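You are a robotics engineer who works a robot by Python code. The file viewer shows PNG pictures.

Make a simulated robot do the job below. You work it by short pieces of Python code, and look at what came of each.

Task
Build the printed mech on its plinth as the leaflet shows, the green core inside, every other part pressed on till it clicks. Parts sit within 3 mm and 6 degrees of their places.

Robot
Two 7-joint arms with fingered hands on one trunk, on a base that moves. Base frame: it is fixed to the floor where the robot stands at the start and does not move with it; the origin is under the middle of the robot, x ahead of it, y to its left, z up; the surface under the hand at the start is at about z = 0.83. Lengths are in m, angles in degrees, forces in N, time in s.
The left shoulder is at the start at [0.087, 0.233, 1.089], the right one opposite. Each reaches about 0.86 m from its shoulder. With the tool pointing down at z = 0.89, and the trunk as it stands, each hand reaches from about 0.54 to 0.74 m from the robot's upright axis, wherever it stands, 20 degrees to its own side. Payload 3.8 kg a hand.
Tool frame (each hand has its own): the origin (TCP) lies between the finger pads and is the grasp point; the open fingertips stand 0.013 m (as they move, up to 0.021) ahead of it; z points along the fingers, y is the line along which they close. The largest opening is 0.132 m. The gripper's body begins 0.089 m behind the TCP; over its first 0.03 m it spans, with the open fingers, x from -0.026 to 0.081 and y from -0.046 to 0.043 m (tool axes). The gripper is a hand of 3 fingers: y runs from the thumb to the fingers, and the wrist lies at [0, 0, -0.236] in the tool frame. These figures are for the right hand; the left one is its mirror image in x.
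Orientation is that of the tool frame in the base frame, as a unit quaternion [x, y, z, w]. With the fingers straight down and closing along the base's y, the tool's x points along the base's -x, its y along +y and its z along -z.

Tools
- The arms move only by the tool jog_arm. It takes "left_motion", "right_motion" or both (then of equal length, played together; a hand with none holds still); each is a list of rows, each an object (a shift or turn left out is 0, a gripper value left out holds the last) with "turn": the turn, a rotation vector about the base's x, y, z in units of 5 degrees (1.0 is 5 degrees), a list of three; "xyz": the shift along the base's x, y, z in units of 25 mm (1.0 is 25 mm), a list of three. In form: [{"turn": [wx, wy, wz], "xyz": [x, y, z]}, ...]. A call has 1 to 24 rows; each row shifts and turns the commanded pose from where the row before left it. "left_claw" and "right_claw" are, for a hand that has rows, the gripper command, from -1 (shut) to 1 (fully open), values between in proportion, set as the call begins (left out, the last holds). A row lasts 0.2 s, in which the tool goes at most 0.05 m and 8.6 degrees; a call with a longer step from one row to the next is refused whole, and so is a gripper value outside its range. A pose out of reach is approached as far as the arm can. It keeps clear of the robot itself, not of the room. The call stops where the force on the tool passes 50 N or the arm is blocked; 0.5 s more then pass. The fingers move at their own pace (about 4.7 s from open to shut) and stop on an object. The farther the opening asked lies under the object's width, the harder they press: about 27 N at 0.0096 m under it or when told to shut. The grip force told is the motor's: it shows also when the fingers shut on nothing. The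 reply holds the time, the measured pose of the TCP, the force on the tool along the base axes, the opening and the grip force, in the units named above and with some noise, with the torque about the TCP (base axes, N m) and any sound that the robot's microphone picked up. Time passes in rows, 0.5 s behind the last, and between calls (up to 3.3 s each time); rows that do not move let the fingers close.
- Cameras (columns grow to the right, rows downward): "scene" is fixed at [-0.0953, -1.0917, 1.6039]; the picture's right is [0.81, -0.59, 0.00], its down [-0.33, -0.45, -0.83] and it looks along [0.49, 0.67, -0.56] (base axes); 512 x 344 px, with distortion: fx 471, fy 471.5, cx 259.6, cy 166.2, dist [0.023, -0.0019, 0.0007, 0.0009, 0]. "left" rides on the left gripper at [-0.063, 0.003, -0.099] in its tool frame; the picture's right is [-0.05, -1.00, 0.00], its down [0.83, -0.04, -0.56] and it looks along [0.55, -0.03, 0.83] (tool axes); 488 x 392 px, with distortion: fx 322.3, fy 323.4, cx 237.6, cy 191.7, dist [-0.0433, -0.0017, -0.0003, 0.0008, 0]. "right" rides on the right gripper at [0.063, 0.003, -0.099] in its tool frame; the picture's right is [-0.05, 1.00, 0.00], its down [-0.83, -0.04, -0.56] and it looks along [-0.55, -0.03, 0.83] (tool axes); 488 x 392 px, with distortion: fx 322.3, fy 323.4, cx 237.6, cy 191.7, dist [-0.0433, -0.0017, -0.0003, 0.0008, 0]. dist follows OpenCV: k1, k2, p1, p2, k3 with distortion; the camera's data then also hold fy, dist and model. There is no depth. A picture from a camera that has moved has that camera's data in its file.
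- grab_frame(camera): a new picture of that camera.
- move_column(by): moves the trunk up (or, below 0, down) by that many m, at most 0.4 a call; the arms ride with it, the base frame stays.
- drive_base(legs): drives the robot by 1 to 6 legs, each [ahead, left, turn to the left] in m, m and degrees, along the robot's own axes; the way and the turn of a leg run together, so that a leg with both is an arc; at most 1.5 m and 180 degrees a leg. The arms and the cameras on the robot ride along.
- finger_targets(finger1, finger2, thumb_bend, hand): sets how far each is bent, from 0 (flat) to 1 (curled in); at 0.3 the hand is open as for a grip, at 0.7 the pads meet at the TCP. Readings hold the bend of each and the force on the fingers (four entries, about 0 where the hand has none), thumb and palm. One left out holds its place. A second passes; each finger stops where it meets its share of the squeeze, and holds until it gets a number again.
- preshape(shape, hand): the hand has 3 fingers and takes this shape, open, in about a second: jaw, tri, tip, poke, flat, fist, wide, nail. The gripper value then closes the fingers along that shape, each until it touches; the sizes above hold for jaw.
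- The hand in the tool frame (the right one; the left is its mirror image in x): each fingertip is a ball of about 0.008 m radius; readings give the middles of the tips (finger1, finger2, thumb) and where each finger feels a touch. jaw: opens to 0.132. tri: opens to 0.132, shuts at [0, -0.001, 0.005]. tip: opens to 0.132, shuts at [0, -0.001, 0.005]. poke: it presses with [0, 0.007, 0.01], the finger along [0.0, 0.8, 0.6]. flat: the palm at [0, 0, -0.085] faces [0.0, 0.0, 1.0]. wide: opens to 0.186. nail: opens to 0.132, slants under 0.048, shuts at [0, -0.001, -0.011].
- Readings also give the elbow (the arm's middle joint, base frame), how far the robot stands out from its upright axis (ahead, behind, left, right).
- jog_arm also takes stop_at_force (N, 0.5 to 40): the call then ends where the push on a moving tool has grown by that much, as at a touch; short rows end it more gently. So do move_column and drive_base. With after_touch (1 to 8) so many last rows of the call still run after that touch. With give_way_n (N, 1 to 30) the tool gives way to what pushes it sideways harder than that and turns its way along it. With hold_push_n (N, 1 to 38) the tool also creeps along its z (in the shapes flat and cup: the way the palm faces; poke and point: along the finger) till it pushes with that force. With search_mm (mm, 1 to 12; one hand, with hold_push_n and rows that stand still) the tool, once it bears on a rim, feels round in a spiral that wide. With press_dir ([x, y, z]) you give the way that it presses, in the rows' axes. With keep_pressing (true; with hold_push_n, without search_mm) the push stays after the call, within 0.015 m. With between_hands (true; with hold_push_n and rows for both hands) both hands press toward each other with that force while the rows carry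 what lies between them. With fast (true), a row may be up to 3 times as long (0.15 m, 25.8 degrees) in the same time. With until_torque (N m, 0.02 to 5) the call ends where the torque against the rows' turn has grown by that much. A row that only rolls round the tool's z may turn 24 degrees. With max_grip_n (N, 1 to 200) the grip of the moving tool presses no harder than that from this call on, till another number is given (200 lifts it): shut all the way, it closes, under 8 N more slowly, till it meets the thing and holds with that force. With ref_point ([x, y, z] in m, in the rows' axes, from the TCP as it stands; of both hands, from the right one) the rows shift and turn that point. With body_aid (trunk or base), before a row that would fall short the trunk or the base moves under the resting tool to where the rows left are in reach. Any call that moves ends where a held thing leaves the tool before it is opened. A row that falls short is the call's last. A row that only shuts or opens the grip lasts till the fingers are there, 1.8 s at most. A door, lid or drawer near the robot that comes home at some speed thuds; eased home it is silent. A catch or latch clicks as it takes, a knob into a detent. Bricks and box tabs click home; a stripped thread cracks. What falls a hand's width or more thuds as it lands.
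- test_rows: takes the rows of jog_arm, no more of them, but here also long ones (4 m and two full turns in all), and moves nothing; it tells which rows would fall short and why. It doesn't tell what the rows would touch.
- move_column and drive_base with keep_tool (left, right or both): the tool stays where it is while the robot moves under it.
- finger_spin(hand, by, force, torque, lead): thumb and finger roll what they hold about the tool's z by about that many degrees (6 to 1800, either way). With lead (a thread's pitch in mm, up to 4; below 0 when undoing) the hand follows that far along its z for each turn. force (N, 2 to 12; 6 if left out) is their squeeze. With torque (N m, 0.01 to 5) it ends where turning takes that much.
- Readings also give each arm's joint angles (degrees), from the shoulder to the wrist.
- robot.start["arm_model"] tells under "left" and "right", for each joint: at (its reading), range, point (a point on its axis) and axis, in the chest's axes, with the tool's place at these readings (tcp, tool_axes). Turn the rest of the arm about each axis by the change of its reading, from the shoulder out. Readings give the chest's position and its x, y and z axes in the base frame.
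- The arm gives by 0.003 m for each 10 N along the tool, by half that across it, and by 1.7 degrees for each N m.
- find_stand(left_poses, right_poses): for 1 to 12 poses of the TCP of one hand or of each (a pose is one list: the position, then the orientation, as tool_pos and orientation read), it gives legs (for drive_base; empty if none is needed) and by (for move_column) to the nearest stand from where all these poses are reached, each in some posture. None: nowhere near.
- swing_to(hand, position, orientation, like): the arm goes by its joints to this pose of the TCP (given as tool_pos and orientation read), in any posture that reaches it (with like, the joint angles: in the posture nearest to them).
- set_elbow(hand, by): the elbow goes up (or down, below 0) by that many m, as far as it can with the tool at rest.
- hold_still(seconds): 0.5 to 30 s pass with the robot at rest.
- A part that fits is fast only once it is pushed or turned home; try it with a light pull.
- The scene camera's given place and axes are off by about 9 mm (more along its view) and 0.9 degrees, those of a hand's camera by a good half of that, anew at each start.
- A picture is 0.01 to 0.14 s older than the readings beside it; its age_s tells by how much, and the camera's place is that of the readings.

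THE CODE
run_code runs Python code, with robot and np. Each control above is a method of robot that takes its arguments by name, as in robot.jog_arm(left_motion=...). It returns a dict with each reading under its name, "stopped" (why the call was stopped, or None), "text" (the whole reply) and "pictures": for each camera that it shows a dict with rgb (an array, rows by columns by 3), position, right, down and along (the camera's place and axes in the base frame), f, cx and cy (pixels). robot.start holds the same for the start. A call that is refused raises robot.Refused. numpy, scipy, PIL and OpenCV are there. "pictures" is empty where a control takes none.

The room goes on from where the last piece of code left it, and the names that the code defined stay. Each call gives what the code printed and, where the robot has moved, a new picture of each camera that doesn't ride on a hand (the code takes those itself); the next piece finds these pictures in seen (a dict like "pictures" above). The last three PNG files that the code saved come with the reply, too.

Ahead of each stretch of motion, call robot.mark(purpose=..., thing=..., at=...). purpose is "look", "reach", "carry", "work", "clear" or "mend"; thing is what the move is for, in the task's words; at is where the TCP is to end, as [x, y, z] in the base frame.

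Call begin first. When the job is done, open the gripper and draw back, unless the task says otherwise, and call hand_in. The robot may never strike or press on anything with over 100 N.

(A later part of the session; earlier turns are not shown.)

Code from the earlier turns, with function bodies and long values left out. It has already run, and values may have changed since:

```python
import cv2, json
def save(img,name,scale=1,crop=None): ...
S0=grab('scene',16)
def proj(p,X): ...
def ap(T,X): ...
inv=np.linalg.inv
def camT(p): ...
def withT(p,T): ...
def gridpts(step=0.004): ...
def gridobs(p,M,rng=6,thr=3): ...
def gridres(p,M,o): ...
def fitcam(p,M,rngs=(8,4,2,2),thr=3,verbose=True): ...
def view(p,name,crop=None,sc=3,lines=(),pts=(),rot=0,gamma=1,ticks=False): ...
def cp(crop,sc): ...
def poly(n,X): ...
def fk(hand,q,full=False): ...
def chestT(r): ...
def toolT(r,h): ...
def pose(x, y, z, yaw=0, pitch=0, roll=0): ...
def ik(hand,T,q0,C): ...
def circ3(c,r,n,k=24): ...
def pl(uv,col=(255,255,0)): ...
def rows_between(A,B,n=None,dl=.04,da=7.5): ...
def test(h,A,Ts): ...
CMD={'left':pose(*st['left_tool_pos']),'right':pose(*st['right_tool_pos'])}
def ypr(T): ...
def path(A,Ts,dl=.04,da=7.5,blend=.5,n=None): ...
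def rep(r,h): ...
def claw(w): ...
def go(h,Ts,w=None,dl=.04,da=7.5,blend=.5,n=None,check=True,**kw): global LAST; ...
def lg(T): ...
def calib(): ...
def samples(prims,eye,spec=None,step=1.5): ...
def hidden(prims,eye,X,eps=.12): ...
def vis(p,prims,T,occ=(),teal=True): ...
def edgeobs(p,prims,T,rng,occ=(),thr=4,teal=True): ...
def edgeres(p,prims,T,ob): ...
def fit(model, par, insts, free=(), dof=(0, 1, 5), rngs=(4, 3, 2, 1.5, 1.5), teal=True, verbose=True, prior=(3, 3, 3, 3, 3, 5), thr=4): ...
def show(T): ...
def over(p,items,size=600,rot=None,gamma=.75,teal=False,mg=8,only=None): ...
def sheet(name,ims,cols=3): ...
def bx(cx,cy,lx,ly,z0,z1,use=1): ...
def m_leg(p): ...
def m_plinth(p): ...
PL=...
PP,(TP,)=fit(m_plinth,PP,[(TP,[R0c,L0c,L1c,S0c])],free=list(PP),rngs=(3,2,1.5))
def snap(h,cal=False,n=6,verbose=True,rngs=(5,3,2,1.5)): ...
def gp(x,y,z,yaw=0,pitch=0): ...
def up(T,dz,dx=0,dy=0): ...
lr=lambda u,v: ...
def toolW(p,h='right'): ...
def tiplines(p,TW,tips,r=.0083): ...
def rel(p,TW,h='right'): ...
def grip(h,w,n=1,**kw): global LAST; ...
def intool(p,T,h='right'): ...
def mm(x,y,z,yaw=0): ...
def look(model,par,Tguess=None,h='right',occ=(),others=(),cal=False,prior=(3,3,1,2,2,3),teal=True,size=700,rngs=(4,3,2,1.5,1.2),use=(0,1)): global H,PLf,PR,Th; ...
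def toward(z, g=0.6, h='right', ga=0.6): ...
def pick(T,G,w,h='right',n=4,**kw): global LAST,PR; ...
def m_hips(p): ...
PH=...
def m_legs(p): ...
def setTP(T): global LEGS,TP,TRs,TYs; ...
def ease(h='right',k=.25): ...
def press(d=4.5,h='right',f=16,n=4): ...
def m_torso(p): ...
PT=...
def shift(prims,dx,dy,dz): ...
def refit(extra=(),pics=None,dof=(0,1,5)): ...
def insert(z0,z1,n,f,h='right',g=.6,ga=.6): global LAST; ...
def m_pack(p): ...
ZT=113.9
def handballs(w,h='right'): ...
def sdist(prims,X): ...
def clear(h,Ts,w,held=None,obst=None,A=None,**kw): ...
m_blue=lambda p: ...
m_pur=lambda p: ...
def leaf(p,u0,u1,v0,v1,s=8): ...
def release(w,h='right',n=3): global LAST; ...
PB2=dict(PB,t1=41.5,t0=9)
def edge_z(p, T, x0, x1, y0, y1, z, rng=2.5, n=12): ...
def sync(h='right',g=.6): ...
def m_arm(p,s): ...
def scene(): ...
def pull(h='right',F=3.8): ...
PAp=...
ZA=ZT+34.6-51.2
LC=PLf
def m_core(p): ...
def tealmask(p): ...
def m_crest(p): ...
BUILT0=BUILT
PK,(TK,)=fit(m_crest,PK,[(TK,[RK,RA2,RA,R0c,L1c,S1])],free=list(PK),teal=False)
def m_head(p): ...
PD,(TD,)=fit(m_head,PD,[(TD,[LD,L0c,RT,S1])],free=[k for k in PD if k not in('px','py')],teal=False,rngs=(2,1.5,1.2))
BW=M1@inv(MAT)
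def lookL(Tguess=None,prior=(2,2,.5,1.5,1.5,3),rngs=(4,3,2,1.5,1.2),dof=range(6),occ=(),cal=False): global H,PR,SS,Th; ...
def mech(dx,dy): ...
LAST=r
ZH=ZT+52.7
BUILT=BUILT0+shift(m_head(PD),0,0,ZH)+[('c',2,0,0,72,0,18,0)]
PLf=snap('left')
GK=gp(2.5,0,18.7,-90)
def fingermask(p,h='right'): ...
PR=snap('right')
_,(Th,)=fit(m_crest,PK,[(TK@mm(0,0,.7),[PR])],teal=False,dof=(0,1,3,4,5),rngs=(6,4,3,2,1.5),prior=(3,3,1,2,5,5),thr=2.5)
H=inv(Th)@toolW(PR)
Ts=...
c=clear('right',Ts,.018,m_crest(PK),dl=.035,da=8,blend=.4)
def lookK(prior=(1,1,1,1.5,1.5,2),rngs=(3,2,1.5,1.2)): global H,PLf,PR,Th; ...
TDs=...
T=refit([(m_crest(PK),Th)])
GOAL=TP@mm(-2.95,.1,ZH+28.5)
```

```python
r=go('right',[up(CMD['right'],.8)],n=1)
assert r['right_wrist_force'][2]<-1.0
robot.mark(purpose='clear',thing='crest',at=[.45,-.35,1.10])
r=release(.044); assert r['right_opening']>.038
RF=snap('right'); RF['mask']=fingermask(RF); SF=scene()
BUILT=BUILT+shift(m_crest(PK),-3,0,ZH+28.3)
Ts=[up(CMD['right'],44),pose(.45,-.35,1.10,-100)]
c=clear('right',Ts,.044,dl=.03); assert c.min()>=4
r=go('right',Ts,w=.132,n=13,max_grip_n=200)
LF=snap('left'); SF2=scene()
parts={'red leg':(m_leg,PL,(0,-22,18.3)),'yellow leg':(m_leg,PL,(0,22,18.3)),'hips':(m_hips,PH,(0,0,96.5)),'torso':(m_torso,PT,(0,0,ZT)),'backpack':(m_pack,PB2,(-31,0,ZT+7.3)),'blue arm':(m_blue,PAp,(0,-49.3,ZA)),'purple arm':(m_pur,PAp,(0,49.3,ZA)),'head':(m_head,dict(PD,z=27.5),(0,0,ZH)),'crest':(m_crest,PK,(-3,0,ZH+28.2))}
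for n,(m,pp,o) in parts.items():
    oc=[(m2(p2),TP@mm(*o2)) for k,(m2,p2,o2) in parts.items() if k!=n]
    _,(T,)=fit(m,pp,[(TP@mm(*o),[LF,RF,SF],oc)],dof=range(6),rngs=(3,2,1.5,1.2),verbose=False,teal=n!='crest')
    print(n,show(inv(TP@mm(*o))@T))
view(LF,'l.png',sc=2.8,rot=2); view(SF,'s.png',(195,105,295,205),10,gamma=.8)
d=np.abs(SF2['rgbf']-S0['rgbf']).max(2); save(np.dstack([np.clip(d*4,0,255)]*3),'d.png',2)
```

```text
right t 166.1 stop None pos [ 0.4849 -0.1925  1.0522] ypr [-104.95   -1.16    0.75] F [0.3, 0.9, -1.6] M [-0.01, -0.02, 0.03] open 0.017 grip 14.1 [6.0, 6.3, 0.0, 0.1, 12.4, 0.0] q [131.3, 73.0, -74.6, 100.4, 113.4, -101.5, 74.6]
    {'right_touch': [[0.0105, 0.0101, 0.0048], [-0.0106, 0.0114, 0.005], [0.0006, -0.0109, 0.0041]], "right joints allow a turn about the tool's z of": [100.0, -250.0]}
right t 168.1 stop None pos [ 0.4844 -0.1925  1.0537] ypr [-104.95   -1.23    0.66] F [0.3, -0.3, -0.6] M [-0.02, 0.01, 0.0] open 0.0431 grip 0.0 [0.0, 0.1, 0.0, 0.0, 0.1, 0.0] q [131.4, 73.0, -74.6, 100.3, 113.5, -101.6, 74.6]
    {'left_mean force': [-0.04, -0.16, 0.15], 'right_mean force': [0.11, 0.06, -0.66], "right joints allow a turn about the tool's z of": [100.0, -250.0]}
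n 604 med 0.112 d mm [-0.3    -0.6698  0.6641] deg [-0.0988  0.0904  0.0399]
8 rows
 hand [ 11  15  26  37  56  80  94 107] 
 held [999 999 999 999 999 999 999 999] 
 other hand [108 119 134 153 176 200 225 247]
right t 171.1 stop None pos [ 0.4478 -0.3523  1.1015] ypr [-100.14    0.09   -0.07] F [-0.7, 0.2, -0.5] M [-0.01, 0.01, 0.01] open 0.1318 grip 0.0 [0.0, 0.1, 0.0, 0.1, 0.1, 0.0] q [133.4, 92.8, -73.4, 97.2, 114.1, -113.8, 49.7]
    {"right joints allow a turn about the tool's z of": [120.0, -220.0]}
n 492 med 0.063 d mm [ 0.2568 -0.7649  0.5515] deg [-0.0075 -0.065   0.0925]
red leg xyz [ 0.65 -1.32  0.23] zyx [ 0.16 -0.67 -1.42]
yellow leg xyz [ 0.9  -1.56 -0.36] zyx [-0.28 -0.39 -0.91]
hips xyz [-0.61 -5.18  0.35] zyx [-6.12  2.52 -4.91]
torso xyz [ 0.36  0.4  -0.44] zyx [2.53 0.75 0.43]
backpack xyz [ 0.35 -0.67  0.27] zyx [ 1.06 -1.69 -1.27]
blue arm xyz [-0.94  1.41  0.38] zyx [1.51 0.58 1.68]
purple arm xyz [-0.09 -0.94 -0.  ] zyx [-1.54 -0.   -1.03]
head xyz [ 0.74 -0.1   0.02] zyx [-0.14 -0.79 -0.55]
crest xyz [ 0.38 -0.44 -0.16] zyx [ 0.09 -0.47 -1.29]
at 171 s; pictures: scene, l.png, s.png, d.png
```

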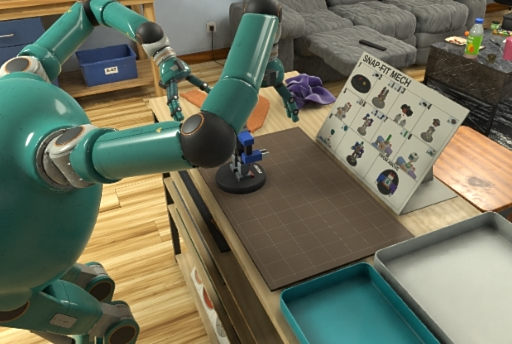

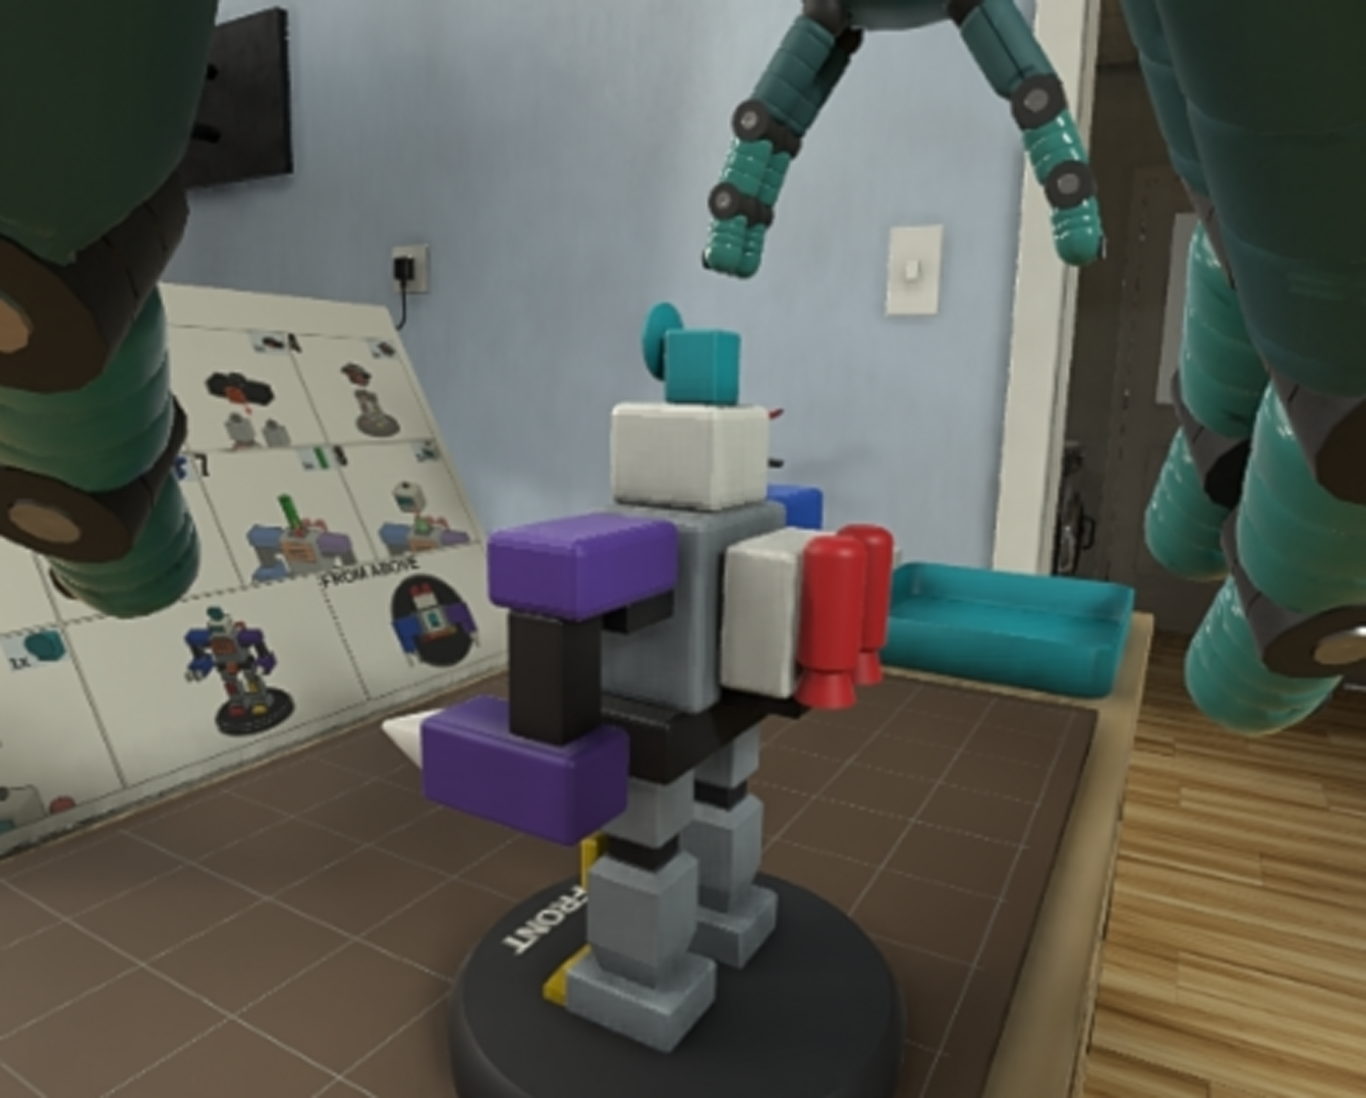

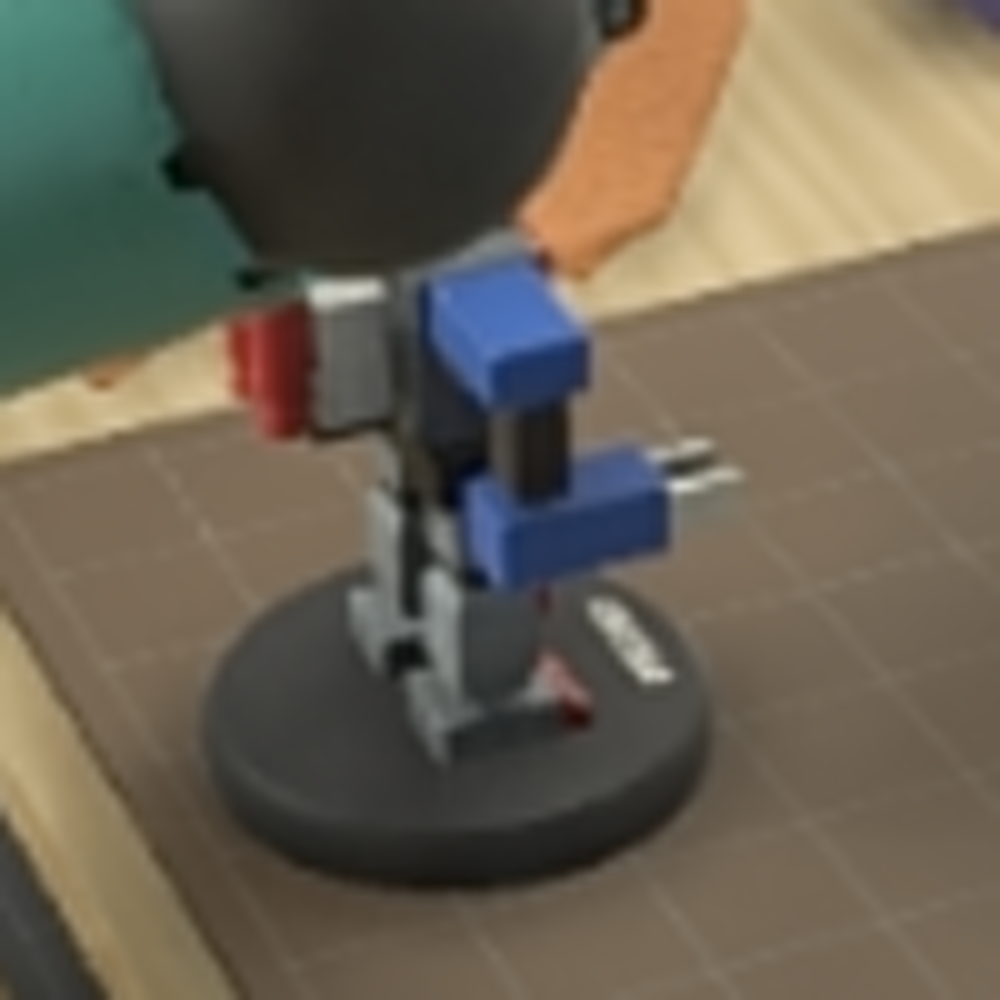

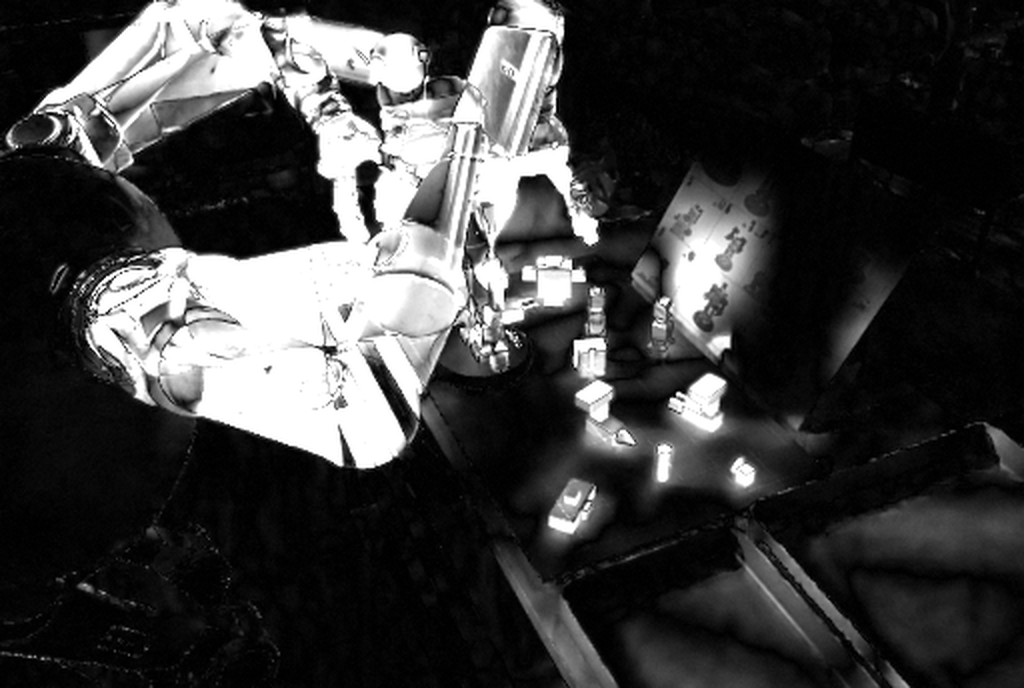

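```python
m,pp,o=parts['hips']; oc=[(m2(p2),TP@mm(*o2)) for k,(m2,p2,o2) in parts.items() if k!='hips']
_,(T,)=fit(m,pp,[(TP@mm(*o),[LF,LC],oc)],dof=(0,2,3,4,5),rngs=(1.5,1.2,1.2),verbose=False); print(show(inv(TP@mm(*o))@T))
sheet('a.png',[over(LF,[(m(pp),TP@mm(*o))]+oc,800,only=1,mg=15,gamma=.45),over(LF,[(BUILT,TP)],800)])
```

```text
xyz [-0.09 -0.   -0.38] zyx [-0.41  3.88 -0.03]
at 171 s; pictures: a.png
```

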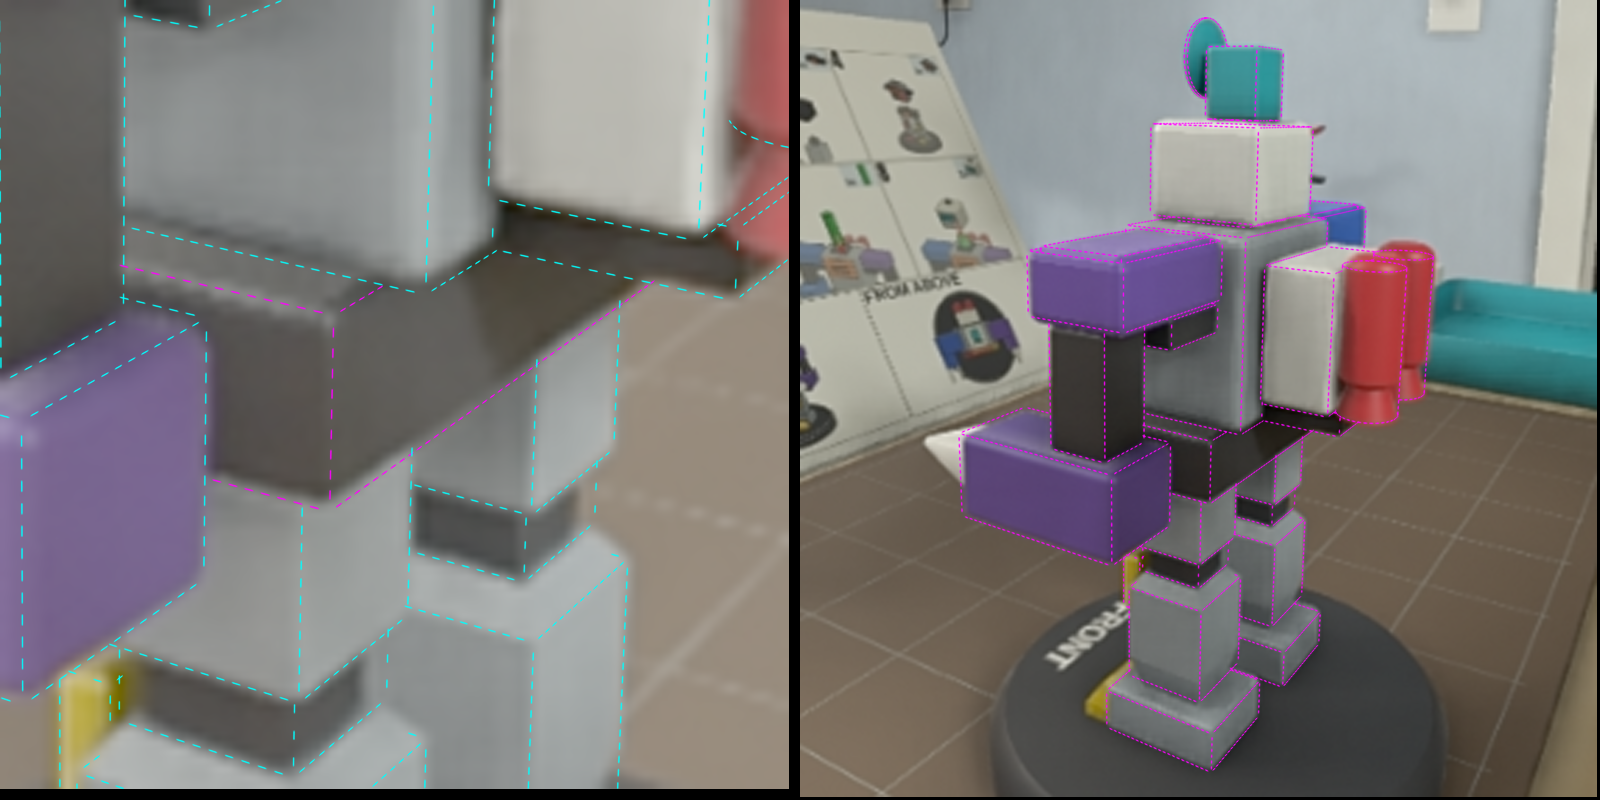

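Request:
hand_in()

```text
Handed in.
```

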